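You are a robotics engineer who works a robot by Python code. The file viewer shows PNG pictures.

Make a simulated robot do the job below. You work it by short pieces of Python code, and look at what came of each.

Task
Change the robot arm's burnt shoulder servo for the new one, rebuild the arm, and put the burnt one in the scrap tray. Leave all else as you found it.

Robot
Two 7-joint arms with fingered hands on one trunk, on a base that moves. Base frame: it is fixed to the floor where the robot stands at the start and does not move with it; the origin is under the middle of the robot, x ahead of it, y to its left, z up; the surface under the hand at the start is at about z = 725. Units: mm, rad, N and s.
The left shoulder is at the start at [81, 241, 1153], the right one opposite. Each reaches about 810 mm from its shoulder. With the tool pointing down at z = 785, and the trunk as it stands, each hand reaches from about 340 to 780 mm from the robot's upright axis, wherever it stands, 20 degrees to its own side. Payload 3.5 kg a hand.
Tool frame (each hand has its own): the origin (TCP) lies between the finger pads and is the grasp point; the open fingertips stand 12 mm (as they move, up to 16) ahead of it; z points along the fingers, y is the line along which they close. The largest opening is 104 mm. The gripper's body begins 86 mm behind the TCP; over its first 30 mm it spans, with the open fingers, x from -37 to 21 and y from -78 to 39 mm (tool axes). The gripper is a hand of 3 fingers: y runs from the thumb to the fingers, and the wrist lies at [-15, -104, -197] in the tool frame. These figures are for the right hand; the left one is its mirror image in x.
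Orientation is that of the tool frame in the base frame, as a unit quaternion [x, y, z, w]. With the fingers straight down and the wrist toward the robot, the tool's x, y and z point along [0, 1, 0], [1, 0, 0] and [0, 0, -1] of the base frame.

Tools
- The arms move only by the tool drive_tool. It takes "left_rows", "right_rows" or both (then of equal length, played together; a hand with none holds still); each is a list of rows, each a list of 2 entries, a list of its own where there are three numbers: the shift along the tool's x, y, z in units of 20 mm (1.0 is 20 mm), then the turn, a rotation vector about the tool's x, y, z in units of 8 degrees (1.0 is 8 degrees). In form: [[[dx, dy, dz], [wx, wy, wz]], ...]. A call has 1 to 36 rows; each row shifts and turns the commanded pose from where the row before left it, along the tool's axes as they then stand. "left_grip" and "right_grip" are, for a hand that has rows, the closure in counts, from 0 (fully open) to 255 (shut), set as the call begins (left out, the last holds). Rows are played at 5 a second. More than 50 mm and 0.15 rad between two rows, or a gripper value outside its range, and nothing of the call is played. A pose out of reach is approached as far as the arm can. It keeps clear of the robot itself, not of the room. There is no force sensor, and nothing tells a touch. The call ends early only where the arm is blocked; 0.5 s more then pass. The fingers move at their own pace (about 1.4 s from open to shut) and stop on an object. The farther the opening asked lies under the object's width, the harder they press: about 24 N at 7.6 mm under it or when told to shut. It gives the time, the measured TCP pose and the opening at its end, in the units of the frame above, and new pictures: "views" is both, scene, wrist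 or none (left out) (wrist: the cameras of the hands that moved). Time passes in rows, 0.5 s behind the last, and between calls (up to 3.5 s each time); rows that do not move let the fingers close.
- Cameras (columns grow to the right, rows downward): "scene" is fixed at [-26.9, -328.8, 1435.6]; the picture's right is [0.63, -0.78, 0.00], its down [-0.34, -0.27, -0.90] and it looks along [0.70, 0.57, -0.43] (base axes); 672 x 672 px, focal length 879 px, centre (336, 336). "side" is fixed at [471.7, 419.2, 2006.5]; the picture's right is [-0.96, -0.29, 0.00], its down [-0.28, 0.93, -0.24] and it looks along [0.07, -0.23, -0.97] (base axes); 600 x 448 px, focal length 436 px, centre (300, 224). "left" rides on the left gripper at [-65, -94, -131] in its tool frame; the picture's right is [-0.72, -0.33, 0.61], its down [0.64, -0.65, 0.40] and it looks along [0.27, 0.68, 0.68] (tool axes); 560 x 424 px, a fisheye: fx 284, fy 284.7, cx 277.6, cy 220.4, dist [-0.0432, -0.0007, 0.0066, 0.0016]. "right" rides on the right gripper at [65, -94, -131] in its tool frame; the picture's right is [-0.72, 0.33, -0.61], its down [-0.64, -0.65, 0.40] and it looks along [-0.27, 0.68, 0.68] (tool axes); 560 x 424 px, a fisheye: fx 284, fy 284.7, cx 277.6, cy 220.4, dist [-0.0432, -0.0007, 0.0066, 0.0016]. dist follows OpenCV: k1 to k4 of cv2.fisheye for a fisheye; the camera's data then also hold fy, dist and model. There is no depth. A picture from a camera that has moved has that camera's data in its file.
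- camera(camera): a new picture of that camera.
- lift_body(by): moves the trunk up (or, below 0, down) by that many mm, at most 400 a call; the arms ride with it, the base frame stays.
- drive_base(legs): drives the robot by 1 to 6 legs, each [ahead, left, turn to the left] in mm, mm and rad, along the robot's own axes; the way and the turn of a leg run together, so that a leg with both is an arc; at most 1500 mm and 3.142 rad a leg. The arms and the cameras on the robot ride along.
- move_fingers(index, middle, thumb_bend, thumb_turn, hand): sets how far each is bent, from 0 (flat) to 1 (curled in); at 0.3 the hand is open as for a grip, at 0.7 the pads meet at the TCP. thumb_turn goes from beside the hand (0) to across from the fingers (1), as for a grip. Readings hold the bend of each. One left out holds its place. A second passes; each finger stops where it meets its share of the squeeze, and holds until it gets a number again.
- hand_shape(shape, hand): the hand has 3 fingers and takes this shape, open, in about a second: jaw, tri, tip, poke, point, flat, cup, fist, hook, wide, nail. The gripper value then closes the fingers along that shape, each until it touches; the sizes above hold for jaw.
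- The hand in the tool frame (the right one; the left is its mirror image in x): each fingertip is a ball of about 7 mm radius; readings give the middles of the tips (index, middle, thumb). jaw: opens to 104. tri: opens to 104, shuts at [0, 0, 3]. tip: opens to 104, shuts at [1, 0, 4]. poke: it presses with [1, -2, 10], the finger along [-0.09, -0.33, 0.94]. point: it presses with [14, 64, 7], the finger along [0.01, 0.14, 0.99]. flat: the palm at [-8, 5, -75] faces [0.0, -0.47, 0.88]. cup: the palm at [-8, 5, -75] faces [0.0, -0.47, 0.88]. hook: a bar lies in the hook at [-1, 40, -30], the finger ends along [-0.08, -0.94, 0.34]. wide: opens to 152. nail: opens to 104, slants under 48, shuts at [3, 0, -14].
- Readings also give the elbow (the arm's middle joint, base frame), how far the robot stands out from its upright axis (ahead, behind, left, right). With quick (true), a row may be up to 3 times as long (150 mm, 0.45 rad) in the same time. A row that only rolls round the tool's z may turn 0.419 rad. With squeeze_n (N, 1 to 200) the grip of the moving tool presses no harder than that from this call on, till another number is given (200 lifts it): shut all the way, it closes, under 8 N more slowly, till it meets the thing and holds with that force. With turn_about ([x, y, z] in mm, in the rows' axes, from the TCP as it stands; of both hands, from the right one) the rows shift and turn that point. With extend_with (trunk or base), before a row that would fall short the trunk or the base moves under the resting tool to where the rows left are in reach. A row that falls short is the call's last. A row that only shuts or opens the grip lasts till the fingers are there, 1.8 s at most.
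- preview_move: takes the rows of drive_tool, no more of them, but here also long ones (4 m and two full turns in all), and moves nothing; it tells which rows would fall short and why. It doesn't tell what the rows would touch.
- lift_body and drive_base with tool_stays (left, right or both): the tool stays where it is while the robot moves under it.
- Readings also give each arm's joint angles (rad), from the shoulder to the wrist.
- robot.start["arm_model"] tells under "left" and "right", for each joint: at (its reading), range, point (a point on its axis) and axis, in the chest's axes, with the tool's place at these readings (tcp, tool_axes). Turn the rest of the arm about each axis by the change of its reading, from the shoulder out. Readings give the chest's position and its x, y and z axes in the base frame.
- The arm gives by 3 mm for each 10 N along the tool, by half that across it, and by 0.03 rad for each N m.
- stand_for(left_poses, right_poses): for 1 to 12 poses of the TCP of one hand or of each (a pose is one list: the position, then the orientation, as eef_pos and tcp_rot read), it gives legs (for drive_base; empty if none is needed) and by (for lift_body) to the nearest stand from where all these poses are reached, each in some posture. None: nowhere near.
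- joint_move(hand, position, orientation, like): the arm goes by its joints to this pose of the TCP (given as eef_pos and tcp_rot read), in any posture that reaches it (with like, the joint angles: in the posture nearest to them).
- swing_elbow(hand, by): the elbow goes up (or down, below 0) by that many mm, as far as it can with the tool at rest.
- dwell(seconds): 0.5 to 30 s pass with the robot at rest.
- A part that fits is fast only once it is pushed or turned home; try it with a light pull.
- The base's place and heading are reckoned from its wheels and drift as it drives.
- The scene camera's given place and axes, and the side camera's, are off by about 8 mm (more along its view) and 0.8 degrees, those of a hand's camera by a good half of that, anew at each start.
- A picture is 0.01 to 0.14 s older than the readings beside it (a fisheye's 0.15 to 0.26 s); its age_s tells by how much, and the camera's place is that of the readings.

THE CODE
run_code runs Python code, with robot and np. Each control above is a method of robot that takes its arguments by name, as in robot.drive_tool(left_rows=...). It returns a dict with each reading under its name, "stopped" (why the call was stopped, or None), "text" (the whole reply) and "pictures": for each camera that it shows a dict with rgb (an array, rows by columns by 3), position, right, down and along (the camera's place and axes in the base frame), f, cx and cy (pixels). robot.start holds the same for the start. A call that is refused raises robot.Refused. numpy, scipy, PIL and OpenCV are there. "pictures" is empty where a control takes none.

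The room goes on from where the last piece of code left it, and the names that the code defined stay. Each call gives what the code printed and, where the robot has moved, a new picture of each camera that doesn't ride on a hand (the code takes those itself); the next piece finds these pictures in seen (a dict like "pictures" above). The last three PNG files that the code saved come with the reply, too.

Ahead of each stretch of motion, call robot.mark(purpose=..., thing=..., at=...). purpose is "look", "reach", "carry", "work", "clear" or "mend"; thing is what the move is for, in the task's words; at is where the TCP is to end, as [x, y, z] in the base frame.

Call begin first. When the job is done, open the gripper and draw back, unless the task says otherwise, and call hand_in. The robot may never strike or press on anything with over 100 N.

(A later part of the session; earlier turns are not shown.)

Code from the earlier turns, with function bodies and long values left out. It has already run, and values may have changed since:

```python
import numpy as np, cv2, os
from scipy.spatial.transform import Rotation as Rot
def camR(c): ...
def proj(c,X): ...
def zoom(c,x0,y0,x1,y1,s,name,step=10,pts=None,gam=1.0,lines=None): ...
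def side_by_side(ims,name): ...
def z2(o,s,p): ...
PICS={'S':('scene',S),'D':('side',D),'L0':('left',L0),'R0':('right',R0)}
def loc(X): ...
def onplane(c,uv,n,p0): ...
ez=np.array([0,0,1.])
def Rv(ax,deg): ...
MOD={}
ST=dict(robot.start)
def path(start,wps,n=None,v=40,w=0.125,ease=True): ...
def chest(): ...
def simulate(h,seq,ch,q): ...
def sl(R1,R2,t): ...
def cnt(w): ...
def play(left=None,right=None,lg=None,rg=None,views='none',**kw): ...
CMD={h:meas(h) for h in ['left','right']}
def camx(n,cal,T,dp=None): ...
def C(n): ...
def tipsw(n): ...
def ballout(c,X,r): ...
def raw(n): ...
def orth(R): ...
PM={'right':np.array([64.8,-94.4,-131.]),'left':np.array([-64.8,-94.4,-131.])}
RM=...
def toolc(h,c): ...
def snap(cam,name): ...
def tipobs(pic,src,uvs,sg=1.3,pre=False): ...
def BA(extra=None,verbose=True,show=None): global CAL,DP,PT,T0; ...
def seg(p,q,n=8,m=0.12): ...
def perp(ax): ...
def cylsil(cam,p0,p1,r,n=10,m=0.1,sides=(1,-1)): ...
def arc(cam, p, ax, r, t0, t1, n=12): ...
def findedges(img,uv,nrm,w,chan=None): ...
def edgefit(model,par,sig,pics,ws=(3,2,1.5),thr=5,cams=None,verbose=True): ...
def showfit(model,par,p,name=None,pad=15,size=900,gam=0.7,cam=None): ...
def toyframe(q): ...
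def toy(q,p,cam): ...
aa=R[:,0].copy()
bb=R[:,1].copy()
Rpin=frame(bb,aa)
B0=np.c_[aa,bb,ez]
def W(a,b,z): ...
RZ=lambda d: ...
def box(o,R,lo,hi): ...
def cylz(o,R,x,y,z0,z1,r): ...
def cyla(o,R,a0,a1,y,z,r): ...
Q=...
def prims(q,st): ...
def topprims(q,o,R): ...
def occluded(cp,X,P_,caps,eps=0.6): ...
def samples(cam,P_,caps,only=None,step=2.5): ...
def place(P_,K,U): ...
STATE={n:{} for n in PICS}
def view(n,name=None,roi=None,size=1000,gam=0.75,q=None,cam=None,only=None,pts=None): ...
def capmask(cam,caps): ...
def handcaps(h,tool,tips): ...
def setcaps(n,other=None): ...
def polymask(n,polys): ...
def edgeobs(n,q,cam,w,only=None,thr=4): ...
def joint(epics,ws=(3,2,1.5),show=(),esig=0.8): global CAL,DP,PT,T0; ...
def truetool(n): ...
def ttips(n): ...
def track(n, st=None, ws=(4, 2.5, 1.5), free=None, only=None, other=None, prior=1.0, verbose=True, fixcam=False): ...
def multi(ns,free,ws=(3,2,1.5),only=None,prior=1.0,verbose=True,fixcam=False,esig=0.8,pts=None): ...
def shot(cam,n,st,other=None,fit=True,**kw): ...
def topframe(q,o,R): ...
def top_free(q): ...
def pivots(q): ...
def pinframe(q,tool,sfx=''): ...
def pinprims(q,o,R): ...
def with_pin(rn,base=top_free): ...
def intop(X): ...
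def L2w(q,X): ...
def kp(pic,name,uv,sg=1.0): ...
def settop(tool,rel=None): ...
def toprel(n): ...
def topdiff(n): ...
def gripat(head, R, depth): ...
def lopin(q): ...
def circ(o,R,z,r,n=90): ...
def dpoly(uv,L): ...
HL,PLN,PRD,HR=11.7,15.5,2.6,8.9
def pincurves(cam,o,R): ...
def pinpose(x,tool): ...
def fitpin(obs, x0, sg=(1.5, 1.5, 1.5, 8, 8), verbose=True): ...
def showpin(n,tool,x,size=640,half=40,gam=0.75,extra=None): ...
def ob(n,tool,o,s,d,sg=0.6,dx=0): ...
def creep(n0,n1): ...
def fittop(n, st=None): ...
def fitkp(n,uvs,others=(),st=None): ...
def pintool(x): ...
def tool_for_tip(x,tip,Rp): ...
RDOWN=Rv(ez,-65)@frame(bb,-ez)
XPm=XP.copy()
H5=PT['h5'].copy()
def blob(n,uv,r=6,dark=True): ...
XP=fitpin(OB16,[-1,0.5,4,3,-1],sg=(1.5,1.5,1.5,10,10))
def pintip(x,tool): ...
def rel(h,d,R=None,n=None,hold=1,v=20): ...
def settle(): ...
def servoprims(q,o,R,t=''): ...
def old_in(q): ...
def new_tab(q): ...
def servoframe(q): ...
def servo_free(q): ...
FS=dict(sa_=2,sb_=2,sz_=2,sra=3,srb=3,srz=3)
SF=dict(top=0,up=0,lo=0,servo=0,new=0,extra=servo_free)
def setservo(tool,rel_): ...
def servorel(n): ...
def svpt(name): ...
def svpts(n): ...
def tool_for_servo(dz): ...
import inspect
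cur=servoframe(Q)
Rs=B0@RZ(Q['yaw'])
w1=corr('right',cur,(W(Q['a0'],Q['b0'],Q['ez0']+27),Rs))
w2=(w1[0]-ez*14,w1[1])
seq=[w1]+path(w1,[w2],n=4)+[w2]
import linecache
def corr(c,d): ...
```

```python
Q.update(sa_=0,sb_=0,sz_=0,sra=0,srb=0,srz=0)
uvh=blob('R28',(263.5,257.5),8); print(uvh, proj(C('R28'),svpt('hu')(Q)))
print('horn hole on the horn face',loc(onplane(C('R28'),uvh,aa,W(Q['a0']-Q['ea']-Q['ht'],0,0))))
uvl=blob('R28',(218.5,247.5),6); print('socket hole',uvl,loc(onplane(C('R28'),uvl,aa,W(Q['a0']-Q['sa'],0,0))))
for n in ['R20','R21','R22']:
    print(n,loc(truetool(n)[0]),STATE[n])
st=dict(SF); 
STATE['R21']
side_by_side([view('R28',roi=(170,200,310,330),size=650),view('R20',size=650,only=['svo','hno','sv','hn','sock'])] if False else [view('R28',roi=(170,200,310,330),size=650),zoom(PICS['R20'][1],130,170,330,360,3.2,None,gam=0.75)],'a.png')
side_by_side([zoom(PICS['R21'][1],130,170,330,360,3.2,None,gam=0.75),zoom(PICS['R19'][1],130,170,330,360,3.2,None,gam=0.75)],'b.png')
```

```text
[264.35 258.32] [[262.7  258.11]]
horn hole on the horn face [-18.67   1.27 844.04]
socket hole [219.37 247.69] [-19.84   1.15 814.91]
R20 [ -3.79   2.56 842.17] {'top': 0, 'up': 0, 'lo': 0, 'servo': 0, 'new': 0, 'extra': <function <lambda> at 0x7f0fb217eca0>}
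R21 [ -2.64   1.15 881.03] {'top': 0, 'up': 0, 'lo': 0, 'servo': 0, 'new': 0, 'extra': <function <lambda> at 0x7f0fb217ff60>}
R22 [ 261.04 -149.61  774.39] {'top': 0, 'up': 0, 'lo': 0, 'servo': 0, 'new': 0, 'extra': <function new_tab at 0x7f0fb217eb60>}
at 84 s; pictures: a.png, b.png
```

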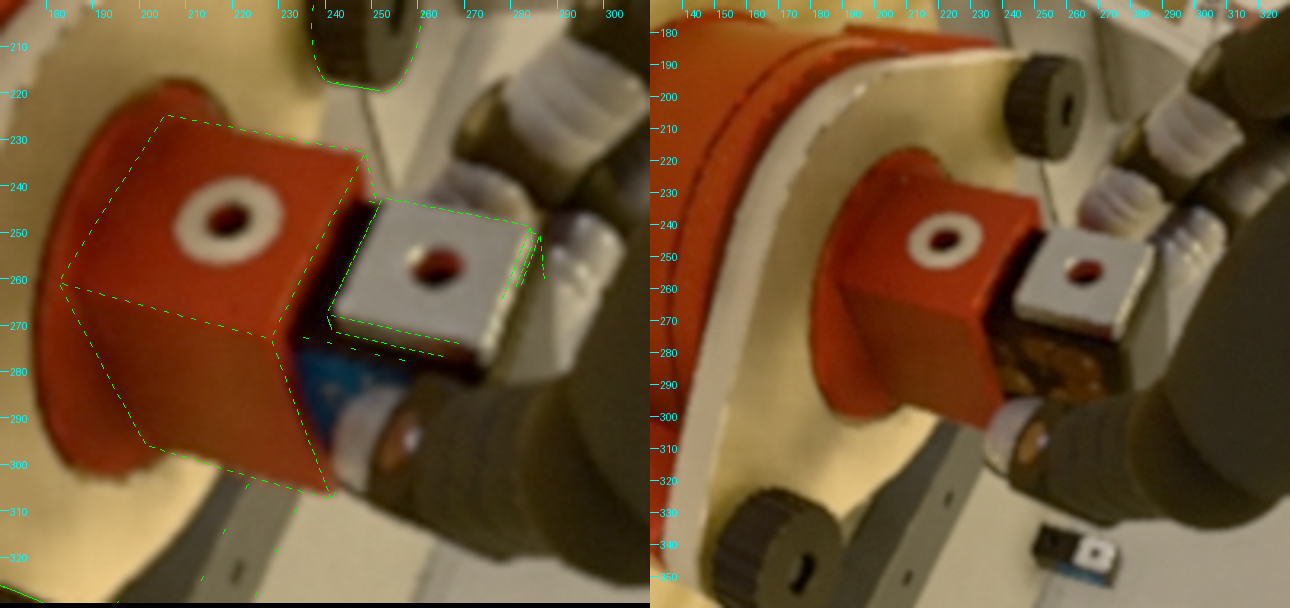

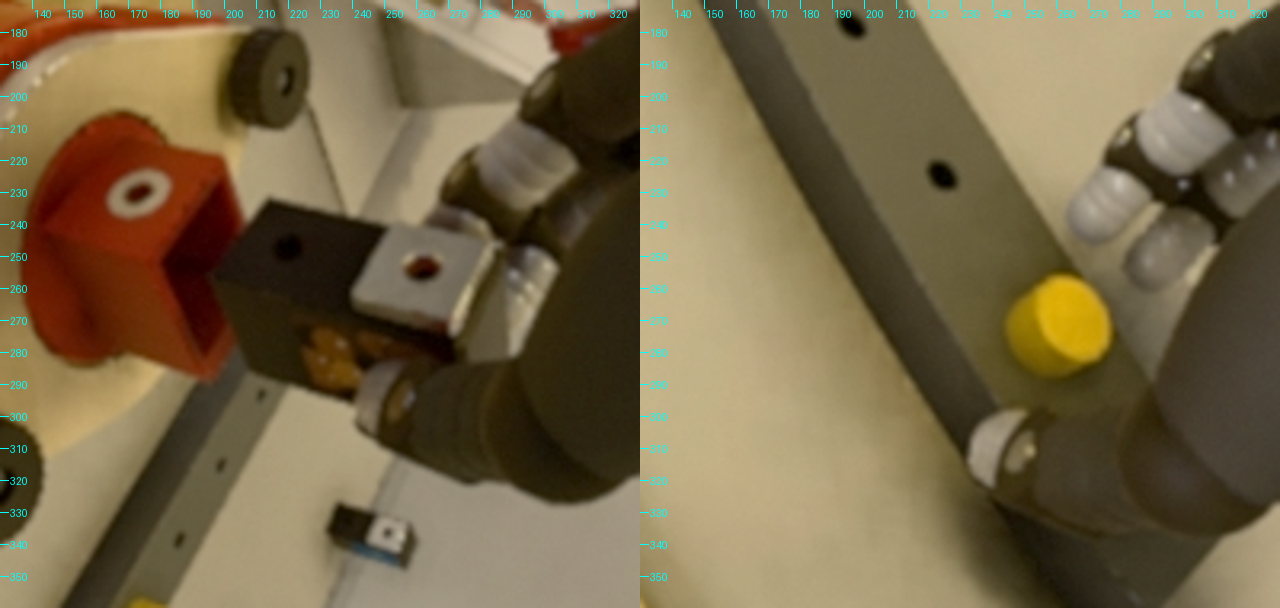

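```python
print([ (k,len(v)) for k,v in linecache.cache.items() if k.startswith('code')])
print('CMD',loc(CMD['right'][0]), 'H5',H5, 'XP',XP,'XPm',XPm)
for n in ['R17','R18','R19']:
    p,R=truetool(n); c=PICS[n][1]
    print(n,'true',loc(p),'cmd',loc(c['cmd'][0]),'Rcmd vs RDOWN',B0.T@np.degrees(Rot.from_matrix(c['cmd'][1]@RDOWN.T).as_rotvec()),'tips',c['tips'])
print('h5',loc(PT['h5']))
p0,R0_=CMD['right']
tgt=(W(188,-50,790),RDOWN)
seq=path(CMD['right'],[(p0+ez*30-aa*4,R0_),(W(100,-30,860),sl(R0_,RDOWN,0.55)),tgt])
simulate('right',seq,chest(),ST['right_joint angles'])
print(MOD['right']['rng'])
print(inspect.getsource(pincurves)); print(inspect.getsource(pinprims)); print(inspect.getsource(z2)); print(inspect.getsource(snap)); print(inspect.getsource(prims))
```

```text
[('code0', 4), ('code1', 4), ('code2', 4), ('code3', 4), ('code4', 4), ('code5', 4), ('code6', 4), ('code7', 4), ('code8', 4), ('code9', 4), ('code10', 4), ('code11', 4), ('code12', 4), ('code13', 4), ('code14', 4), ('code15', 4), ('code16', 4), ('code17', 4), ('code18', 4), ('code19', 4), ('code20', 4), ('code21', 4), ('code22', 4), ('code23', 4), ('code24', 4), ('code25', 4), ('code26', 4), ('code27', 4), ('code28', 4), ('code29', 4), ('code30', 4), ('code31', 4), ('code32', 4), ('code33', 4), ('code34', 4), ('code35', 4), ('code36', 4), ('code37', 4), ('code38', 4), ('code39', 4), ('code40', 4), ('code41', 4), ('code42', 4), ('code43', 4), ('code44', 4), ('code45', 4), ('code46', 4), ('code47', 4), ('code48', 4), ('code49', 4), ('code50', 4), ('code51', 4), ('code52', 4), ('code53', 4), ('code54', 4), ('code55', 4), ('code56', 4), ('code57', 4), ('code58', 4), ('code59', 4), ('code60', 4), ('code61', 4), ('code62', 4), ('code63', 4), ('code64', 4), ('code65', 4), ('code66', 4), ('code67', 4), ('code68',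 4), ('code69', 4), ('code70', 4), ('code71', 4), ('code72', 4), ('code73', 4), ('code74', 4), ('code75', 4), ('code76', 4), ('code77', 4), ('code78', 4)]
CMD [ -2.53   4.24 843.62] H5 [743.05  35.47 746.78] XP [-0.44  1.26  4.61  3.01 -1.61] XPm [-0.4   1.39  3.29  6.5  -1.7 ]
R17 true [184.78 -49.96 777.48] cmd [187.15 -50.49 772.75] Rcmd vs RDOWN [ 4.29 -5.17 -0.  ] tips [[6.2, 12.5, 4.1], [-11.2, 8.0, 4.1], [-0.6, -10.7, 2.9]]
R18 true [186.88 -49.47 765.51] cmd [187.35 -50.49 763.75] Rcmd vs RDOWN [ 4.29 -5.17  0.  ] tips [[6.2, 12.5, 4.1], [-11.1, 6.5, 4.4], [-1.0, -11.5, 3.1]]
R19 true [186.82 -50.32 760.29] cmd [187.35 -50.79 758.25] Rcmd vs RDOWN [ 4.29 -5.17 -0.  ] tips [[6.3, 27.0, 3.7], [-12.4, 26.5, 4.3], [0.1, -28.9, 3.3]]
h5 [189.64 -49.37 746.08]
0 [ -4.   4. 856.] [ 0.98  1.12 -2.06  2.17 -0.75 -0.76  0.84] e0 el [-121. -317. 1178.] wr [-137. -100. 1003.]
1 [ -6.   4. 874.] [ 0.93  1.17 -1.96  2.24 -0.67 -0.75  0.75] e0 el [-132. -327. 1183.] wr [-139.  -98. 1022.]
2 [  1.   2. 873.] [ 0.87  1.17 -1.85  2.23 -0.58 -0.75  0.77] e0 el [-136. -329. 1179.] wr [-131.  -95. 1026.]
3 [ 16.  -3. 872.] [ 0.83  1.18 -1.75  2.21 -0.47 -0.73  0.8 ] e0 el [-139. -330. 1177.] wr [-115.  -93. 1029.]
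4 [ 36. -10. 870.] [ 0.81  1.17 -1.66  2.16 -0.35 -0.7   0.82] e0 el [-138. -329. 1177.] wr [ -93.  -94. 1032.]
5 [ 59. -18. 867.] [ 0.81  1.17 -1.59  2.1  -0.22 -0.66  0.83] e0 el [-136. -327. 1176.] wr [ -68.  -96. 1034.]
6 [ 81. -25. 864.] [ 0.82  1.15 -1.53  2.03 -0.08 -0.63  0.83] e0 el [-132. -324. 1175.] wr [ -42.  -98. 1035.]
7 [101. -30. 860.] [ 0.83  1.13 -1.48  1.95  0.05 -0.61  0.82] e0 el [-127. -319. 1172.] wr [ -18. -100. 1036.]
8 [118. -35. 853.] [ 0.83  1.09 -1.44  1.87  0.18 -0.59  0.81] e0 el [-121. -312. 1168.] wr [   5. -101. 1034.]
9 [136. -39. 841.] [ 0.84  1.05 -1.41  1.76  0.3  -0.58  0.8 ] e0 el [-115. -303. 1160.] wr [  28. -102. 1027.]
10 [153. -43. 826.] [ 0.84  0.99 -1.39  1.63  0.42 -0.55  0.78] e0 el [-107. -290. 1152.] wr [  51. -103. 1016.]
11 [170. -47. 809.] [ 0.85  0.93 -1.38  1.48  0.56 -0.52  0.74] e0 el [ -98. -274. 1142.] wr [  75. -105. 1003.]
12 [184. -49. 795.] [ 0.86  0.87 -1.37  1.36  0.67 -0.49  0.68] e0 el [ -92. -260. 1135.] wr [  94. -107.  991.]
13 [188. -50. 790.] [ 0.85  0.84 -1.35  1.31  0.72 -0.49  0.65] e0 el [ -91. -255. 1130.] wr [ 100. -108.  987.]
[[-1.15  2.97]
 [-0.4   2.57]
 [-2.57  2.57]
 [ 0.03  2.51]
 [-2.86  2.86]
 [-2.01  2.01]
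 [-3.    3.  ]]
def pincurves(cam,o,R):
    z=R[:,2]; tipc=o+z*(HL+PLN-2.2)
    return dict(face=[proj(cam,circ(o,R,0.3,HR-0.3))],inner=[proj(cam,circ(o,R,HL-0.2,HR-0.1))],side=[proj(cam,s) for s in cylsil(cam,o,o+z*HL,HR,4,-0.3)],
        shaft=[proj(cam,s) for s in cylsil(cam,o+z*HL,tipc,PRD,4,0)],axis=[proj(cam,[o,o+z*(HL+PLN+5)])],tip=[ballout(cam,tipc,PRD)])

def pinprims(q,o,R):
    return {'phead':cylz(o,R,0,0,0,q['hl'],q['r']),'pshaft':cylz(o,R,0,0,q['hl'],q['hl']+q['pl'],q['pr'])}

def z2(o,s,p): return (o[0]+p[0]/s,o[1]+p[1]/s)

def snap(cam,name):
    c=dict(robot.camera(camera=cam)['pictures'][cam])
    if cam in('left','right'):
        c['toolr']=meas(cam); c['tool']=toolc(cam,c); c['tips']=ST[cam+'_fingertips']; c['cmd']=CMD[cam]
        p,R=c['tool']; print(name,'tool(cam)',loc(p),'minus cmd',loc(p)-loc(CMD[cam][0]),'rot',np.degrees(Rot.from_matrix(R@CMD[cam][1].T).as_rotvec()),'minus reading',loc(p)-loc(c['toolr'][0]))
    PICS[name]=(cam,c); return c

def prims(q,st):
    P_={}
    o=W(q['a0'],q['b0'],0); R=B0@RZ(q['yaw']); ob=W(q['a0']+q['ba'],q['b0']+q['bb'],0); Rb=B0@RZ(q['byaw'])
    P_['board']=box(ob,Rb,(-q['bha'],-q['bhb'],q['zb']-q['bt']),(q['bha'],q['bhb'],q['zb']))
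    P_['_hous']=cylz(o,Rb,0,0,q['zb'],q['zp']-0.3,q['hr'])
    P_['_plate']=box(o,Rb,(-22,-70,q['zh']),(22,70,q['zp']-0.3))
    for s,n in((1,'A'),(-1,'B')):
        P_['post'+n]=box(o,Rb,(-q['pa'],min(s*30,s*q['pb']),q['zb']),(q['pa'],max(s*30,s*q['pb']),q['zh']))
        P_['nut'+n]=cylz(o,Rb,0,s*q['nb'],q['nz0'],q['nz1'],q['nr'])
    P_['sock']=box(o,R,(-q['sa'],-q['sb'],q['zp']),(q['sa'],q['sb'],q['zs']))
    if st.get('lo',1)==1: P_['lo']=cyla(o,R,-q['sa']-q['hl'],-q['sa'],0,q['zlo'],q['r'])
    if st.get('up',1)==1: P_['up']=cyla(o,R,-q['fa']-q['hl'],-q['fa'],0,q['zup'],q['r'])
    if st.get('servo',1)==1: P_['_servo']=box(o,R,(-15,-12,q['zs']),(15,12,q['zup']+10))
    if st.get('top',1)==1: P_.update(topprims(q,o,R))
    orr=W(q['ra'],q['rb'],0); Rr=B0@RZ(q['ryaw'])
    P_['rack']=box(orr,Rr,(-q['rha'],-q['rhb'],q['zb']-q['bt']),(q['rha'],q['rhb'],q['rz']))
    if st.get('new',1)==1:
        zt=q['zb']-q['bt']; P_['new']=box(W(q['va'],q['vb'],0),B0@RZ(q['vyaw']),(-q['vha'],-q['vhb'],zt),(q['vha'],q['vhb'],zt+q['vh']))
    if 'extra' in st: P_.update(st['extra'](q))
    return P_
at 84 s; pictures: none, as the robot has not moved
```

```python
def sdist(X,pr):
    ty,c,R,h=pr; d=(X-c)@R
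    if ty=='box': e=np.abs(d)-h
    else: e=np.c_[np.hypot(d[:,0],d[:,1])-h[0],np.abs(d[:,2])-h[2]]
    return np.linalg.norm(np.maximum(e,0),axis=1)+np.minimum(e.max(1),0)
def jawtips(h,w):
    m=1 if h=='right' else -1; return [[6*m,7+w/2,4],[-11*m,7+w/2,4],[0,-8-w/2,3]]
def handballs(h,tool,tips):
    p,R=tool; m=1 if h=='right' else -1; caps=handcaps(h,tool,tips); names=['index']*3+['middle']*3+['thumb']*3+['palm','wrist']
    caps=caps+[(p+R@PM[h],p+R@(PM[h]-RM[h][:,2]*14),19),(p+R@(PM[h]-RM[h][:,2]*14),p+R@np.array([0,-75,-150.]),8)]; names+=['cam','stalk']
    X=[];r=[];N=[]
    for (a,b,rr),nm in zip(caps,names):
        for t in np.linspace(0,1,6): X.append(a+t*(b-a)); r.append(rr); N.append(nm)
    return np.array(X),np.array(r),N
def world(st,q=None):
    P_=prims(q or Q,st); P_['table']=box(W(0,0,0),B0,(-188,-900,690),(450,900,727))
    P_['tray']=box(W(0,0,0),B0,(310,-190,727),(418,-35,757)); P_['burnt']=box(W(265.5,-151,0),B0,(-20,-13,727),(20,13,778)); return P_
def clearance(h,seq,tips,P_,skip=(),top=3):
    for i,tool in enumerate(seq):
        X,r,N=handballs(h,tool,tips); out=[]
        for k,pr in P_.items():
            if k in skip: continue
            d=sdist(X,pr)-r; j=d.argmin(); out.append((round(float(d[j]),1),k,N[j]))
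        print(i,loc(tool[0]).round(),sorted(out)[:top])
Q.update(sa_=0,sb_=0,sz_=0,sra=0,srb=0,srz=0)
def both_free(q): return {**servo_free(q),**top_free(q)}
SA=dict(top=0,up=0,lo=0,servo=0,new=0,extra=both_free)
D0=RDOWN@Rpin.T; RPICK=D0@Rv(ez,2.5)@Rv(bb,3)@Rpin
print('pick tilt',B0.T@RPICK[:,2])
p0,R0_=CMD['right']
headh5=W(189.3,-49.6,758.0)
GP=gripat(headh5,RPICK,4.0); print('grip',loc(GP))
hov=(GP+ez*20,RPICK)
seq=path(CMD['right'],[(p0+ez*34-aa*2,R0_),(W(95,-28,872),sl(R0_,RPICK,0.5)),(hov[0]+ez*30-aa*12,sl(R0_,RPICK,0.92)),hov])
clearance('right',seq,jawtips('right',42),world(SA))
```

```text
pick tilt [ 0.02  0.07 -1.  ]
grip [187.42 -47.93 757.88]
0 [ -4.   4. 856.] [(5.7, 'sv', 'thumb'), (11.3, 'hn', 'thumb'), (16.0, 'hf', 'middle')]
1 [ -4.   4. 878.] [(16.9, 'sv', 'thumb'), (20.7, 'hn', 'thumb'), (24.9, 'hf', 'thumb')]
2 [  3.   2. 877.] [(17.0, 'sv', 'thumb'), (21.5, 'hf', 'index'), (22.9, 'hn', 'thumb')]
3 [ 19.  -4. 877.] [(15.4, 'sv', 'index'), (16.1, 'hf', 'index'), (33.2, 'hn', 'thumb')]
4 [ 41. -11. 876.] [(26.2, 'hf', 'index'), (27.8, 'sv', 'thumb'), (40.7, 'sock', 'thumb')]
5 [ 65. -19. 874.] [(42.4, 'hf', 'thumb'), (42.7, 'sv', 'thumb'), (51.1, 'sock', 'thumb')]
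6 [ 87. -26. 873.] [(57.0, 'hf', 'thumb'), (58.1, 'sv', 'thumb'), (65.0, 'sock', 'thumb')]
7 [105. -31. 870.] [(68.6, 'hf', 'thumb'), (69.6, 'sv', 'thumb'), (76.4, 'sock', 'thumb')]
8 [123. -36. 861.] [(79.1, 'hf', 'thumb'), (80.6, 'sv', 'thumb'), (84.3, '_hous', 'thumb')]
9 [141. -41. 848.] [(87.8, 'sv', 'cam'), (89.9, '_hous', 'thumb'), (89.9, 'hf', 'cam')]
10 [158. -46. 831.] [(74.6, 'rack', 'index'), (78.9, 'sv', 'cam'), (79.8, 'hf', 'cam')]
11 [174. -48. 810.] [(52.8, 'rack', 'thumb'), (69.4, 'table', 'thumb'), (72.0, 'hf', 'cam')]
12 [184. -48. 787.] [(29.0, 'rack', 'thumb'), (47.3, 'table', 'thumb'), (64.5, 'hf', 'cam')]
13 [187. -48. 778.] [(19.4, 'rack', 'thumb'), (38.1, 'table', 'thumb'), (62.0, 'hf', 'cam')]
at 84 s; pictures: none, as the robot has not moved
```

```python
robot.mark(purpose='clear',thing='new servo',at=list(map(float,seq[1][0])))
p0,R0_=CMD['right']
play(right=[(p0+ez*0.5,R0_),(p0+ez*1.0,R0_)],rg=cnt(42))
robot.mark(purpose='reach',thing='lower shoulder pin',at=list(map(float,GP)))
seq=path(CMD['right'],[(p0+ez*34-aa*2,R0_),(W(95,-28,872),sl(R0_,RPICK,0.5)),(hov[0]+ez*30-aa*12,sl(R0_,RPICK,0.92)),hov])
play(right=seq); settle()
shot('right','R29',SA); shot('scene','S29',SA,other=['R29'],fit=False); multi(['S29'],FS)
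side_by_side([view('R29',roi=(150,150,380,380),size=700),view('S29',roi=(300,470,420,590),size=700)],'a.png')
```

```text
t 85.6 stopped None
right loc [ -1.88   4.63 845.1 ] err(loc) [0.65 0.38 0.48] rot err deg [ 0.45 -0.24  0.35] w 39.8 tips [[6.1, 28.8, 3.6], [-10.9, 28.5, 3.7], [-0.1, -28.5, 2.5]] q [1.052, 1.073, -2.162, 2.114, -0.819, -0.778, 0.946] el [-109. -308. 1181.]
t 88.9 stopped None
right loc [187.38 -47.87 777.5 ] err(loc) [-0.05  0.06 -0.38] rot err deg [ 0.22 -0.36 -0.  ] w 39.8 tips [[6.1, 28.8, 3.6], [-10.9, 28.5, 3.7], [-0.1, -28.5, 2.5]] q [1.166, 0.817, -1.963, 1.253, 0.321, -0.22, 1.429] el [ -58. -242. 1172.]
R29 tool(cam) [186.58 -47.79 777.15] minus cmd [-0.85  0.14 -0.73] rot [ 0.17 -0.38  0.15] minus reading [-0.88  0.37  0.05]
R29 TCP [186.5  -47.75 777.41] -cmd [-0.92  0.18 -0.47] rot-cmd(loc) [ 0.3  -0.31  0.08] dp [ 0.1  -0.21 -0.2 ] sd [0.37 0.43 0.22] n 108
{} median res 0.24 px
{'sa_': '-1.44±1.06', 'sb_': '3.23±1.29', 'sz_': '1.24±1.22', 'sra': '6.19±0.92', 'srb': '0.93±0.66', 'srz': '0.63±0.63'} median res 0.43 px
at 89 s; pictures: scene, side, a.png
```

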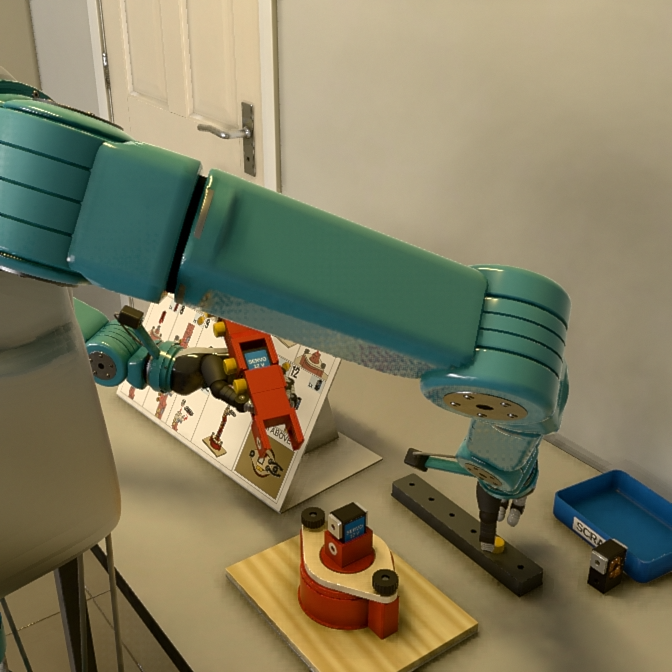

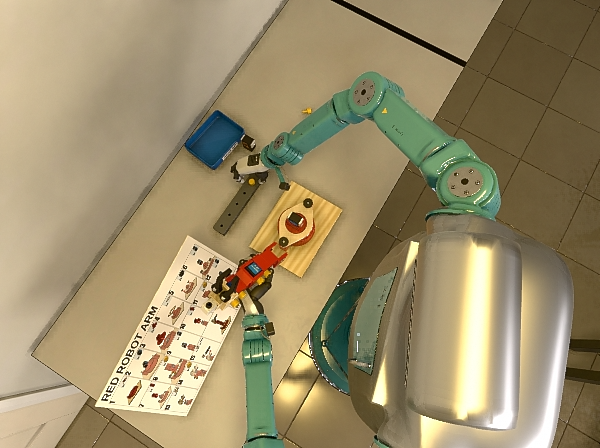

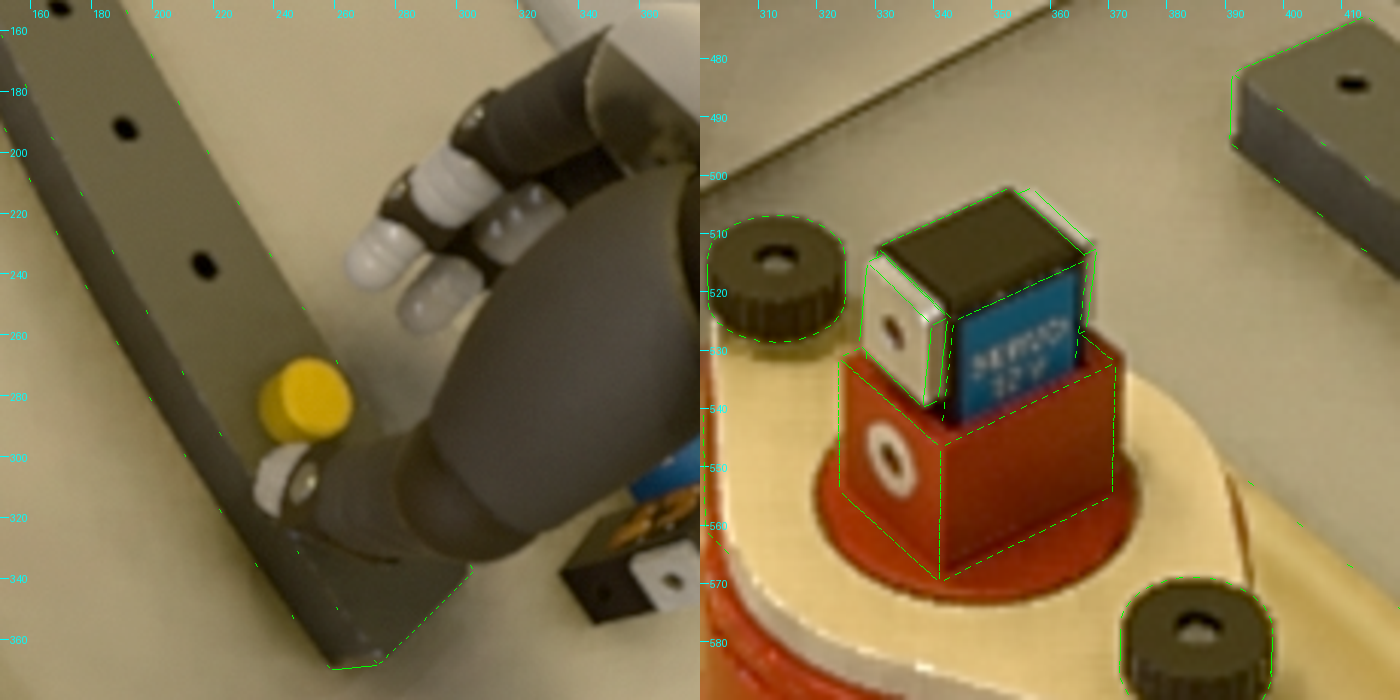

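```python
Q.update(sa_=0,sb_=0,sz_=0,sra=0,srb=0,srz=0,ka=189.3,kb=-49.6,kz=746.5)
def rackpin(q): return {**both_free(q),'phead':cylz(W(q['ka'],q['kb'],0),B0,0,0,q['kz'],q['kz']+HL,9.0)}
STATE['R29']=dict(SA,extra=rackpin); STATE['S29']=dict(SA,extra=rackpin)
def hp(n,k): return (n,(lambda q,k=k:PT[k]),blob(n,proj(C(n),PT[k])[0],7),0.5)
pts=[hp('R29',k) for k in('h2','h3','h4')]
multi(['R29'],dict(ka=2,kb=2,kz=0.3),pts=pts)
T=truetool('R29'); hd_=W(Q['ka'],Q['kb'],Q['kz']+HL)
print('head face in tool',T[1].T@(hd_-T[0]), 'move', B0.T@(gripat(hd_,T[1],4.0)-T[0]))
side_by_side([view('R29',roi=(200,220,300,320),size=700),view('S29',roi=(315,495,385,575),size=700)],'a.png')
```

```text
R29 TCP [186.51 -47.74 777.48] -cmd [-0.92  0.19 -0.4 ] rot-cmd(loc) [ 0.29 -0.32  0.07] dp [ 0.11 -0.27 -0.24] sd [0.35 0.4  0.21] n 134
{'ka': '188.38±0.33', 'kb': '-49.23±0.21', 'kz': '746.43±0.30'} median res 0.26 px
head face in tool [-3.2   0.09 19.23] move [ -0.     0.18 -19.47]
at 89 s; pictures: a.png
```

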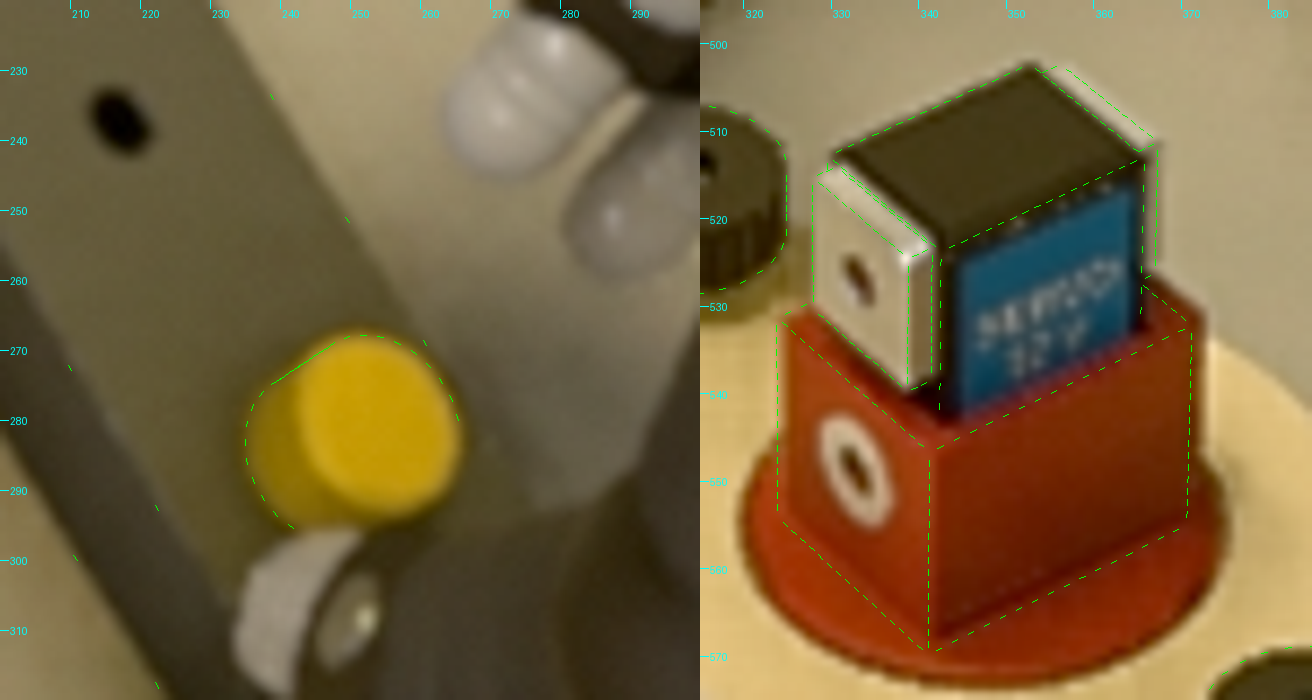

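```python
play(right=rel('right',(0,0.2,-19.5),n=4,hold=1),rg=cnt(29))
play(right=[CMD['right']],rg=255,squeeze_n=4)
settle()
shot('right','R30',dict(SA,extra=rackpin),fit=False)
multi(['R30'],dict(ka=1,kb=1,kz=0.3),pts=[hp('R30',k) for k in('h2','h3','h4')])
print(ST['right_fingertips'],ST['right_gripper_width'])
view('R30','a.png',roi=(210,220,310,320),size=800)
```

```text
t 90.6 stopped None
right loc [188.17 -47.35 758.4 ] err(loc) [0.75 0.38 0.02] rot err deg [ 0.22 -0.37  0.16] w 28.7 tips [[5.5, 22.9, 3.9], [-11.2, 20.9, 3.4], [0.5, -23.0, 2.9]] q [1.096, 0.773, -1.915, 1.161, 0.29, -0.183, 1.433] el [ -58. -228. 1156.]
t 91.5 stopped None
right loc [187.93 -46.8  759.2 ] err(loc) [0.5  0.93 0.82] rot err deg [ 0.22 -0.36 -0.  ] w 14.6 tips [[6.3, 13.9, 4.0], [-11.4, 13.9, 3.8], [-0.4, -18.0, 4.1]] q [1.098, 0.775, -1.915, 1.162, 0.29, -0.187, 1.433] el [ -58. -231. 1155.]
R30 tool(cam) [187.72 -47.02 758.94] minus cmd [0.29 0.71 0.56] rot [ 0.24 -0.4  -0.05] minus reading [ 0.06 -0.05 -0.26]
R30 TCP [186.72 -46.81 758.12] -cmd [-0.71  0.92 -0.26] rot-cmd(loc) [ 0.33 -0.23  0.04] dp [-0.85  0.53 -0.18] sd [0.34 0.38 0.2 ] n 113
{'ka': '189.92±0.46', 'kb': '-49.80±0.21', 'kz': '746.54±0.29'} median res 0.49 px
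[[6.3, 12.4, 4.1], [-11.4, 13.9, 3.8], [1.3, -17.8, 3.2]] 13.8
at 92 s; pictures: scene, side, a.png
```

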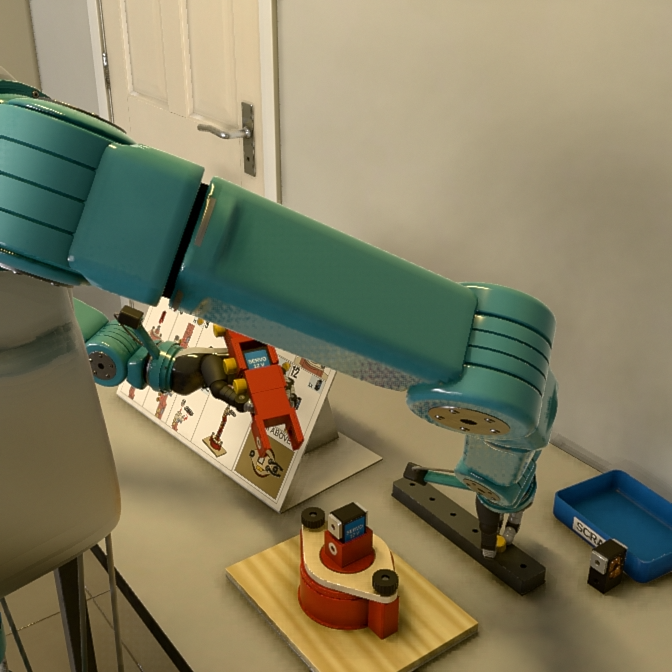

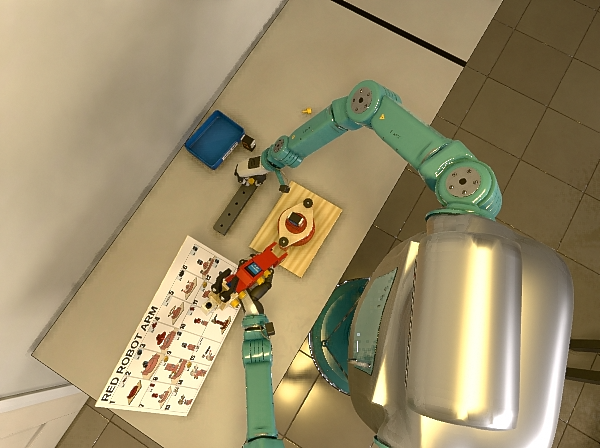

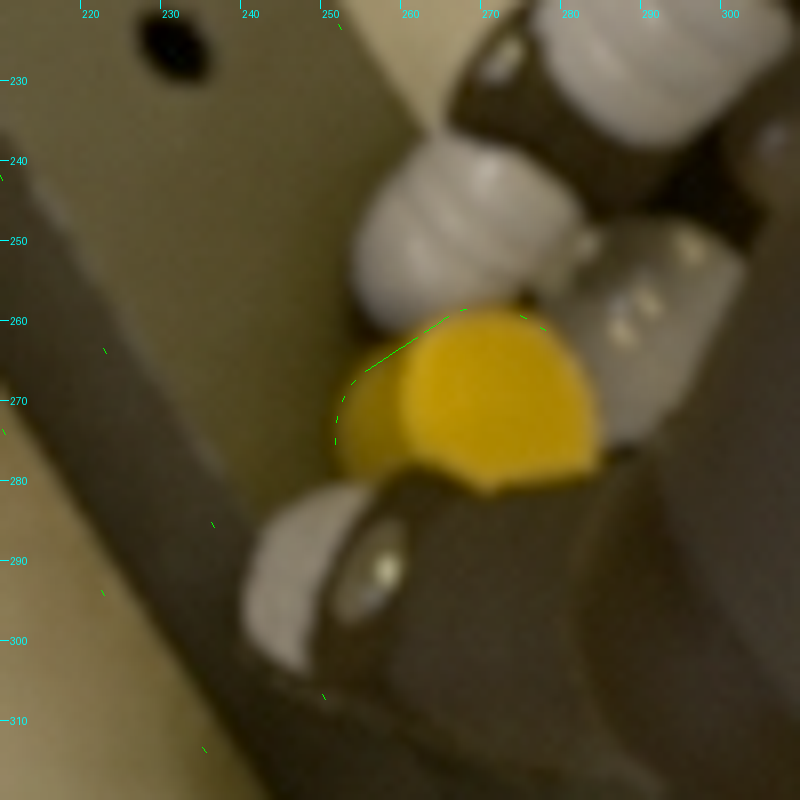

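```python
robot.mark(purpose='carry',thing='lower shoulder pin',at=list(map(float,W(-33,0,812))))
play(right=rel('right',(0,0,42),n=6,hold=0)); settle()
shot('right','R31',SA,fit=False); shot('scene','S31',SA,other=['R31'],fit=False)
multi(['R31'],dict(ra=3,rb=3,ryaw=2),pts=None); multi(['S31'],dict(ra=3,rb=3,ryaw=2))
T31=truetool('R31'); print(ST['right_fingertips'])
X0=np.array([-2.0,0,5.7,-3,3])
print(RPICK.T@(-ez))
side_by_side([showpin('R31',T31,X0,half=30),showpin('S31',T31,X0,half=22)],'a.png')
```

```text
t 94.0 stopped None
right loc [188.02 -49.15 800.  ] err(loc) [ 0.59 -1.42 -0.38] rot err deg [ 0.13 -0.29 -0.  ] w 13.6 tips [[6.4, 11.4, 3.4], [-10.4, 13.7, 3.0], [-0.1, -14.5, 3.3]] q [1.276, 0.848, -2.068, 1.339, 0.304, -0.244, 1.504] el [ -53. -247. 1192.]
R31 tool(cam) [188.72 -47.98 799.37] minus cmd [ 1.3  -0.25 -1.01] rot [ 0.23 -0.36 -0.03] minus reading [ 0.53  1.02 -0.63]
R31 TCP [186.99 -48.79 798.94] -cmd [-0.43 -1.06 -1.43] rot-cmd(loc) [ 0.27 -0.24 -0.02] dp [-0.7   1.27 -1.06] sd [0.5  0.52 0.27] n 109
{'ra': '191.26±0.23', 'rb': '9.37±0.53', 'ryaw': '-1.23±0.14'} median res 0.29 px
{'ra': '190.16±0.22', 'rb': '8.52±0.22', 'ryaw': '-1.32±0.14'} median res 0.42 px
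[[6.4, 11.4, 3.4], [-10.4, 13.7, 3.0], [-0.1, -14.5, 3.3]]
[-0.05 -0.04  1.  ]
at 95 s; pictures: scene, side, a.png
```

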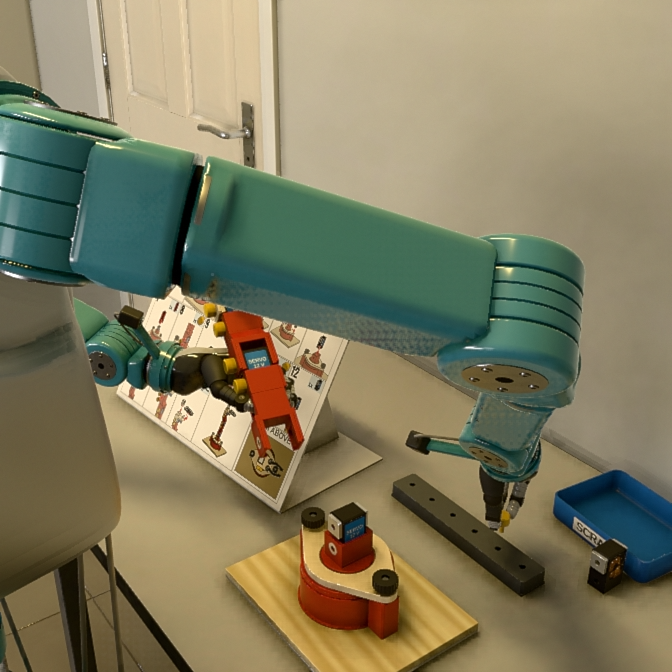

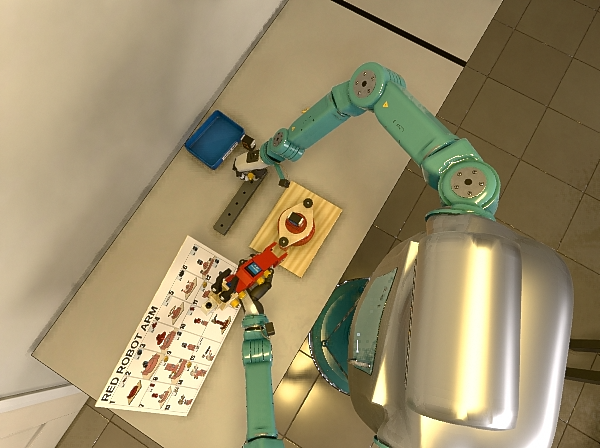

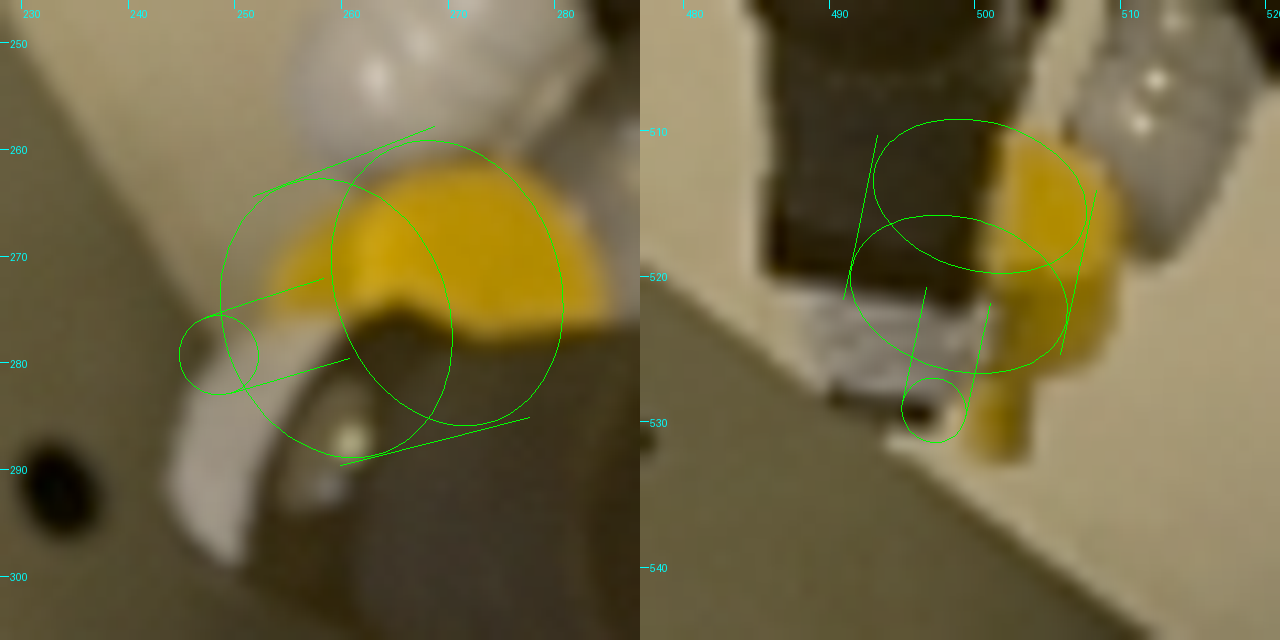

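```python
X0=np.array([-3.0,-1,5.7,2.3,-2.9])
def yel(n):
    g=PICS[n][1]['rgb'].astype(float); y=((g[...,0]+g[...,1])/2-g[...,2])/((g[...,0]+g[...,1])/2+8); return np.dstack([np.clip(y*255,0,255).astype(np.uint8)]*3)
side_by_side([zoom(PICS['R31'][1],240,250,290,300,14,None,gam=0.75),zoom(PICS['S31'][1],485,502,520,537,20,None,gam=0.75,step=5)],'a.png')
side_by_side([zoom(yel('R31'),240,250,290,300,14,None),zoom(yel('S31'),485,502,520,537,20,None,step=5)],'b.png')
side_by_side([showpin('R31',T31,X0,half=30),showpin('S31',T31,X0,half=22)],'c.png')
print(proj(C('S31'),ttips('R31')), proj(C('R31'),ttips('R31')))
```

```text
[[496.38 508.34]
 [510.5  511.75]
 [494.22 522.96]] [[263.73 252.22]
 [283.66 264.66]
 [256.46 289.54]]
at 95 s; pictures: a.png, b.png, c.png
```

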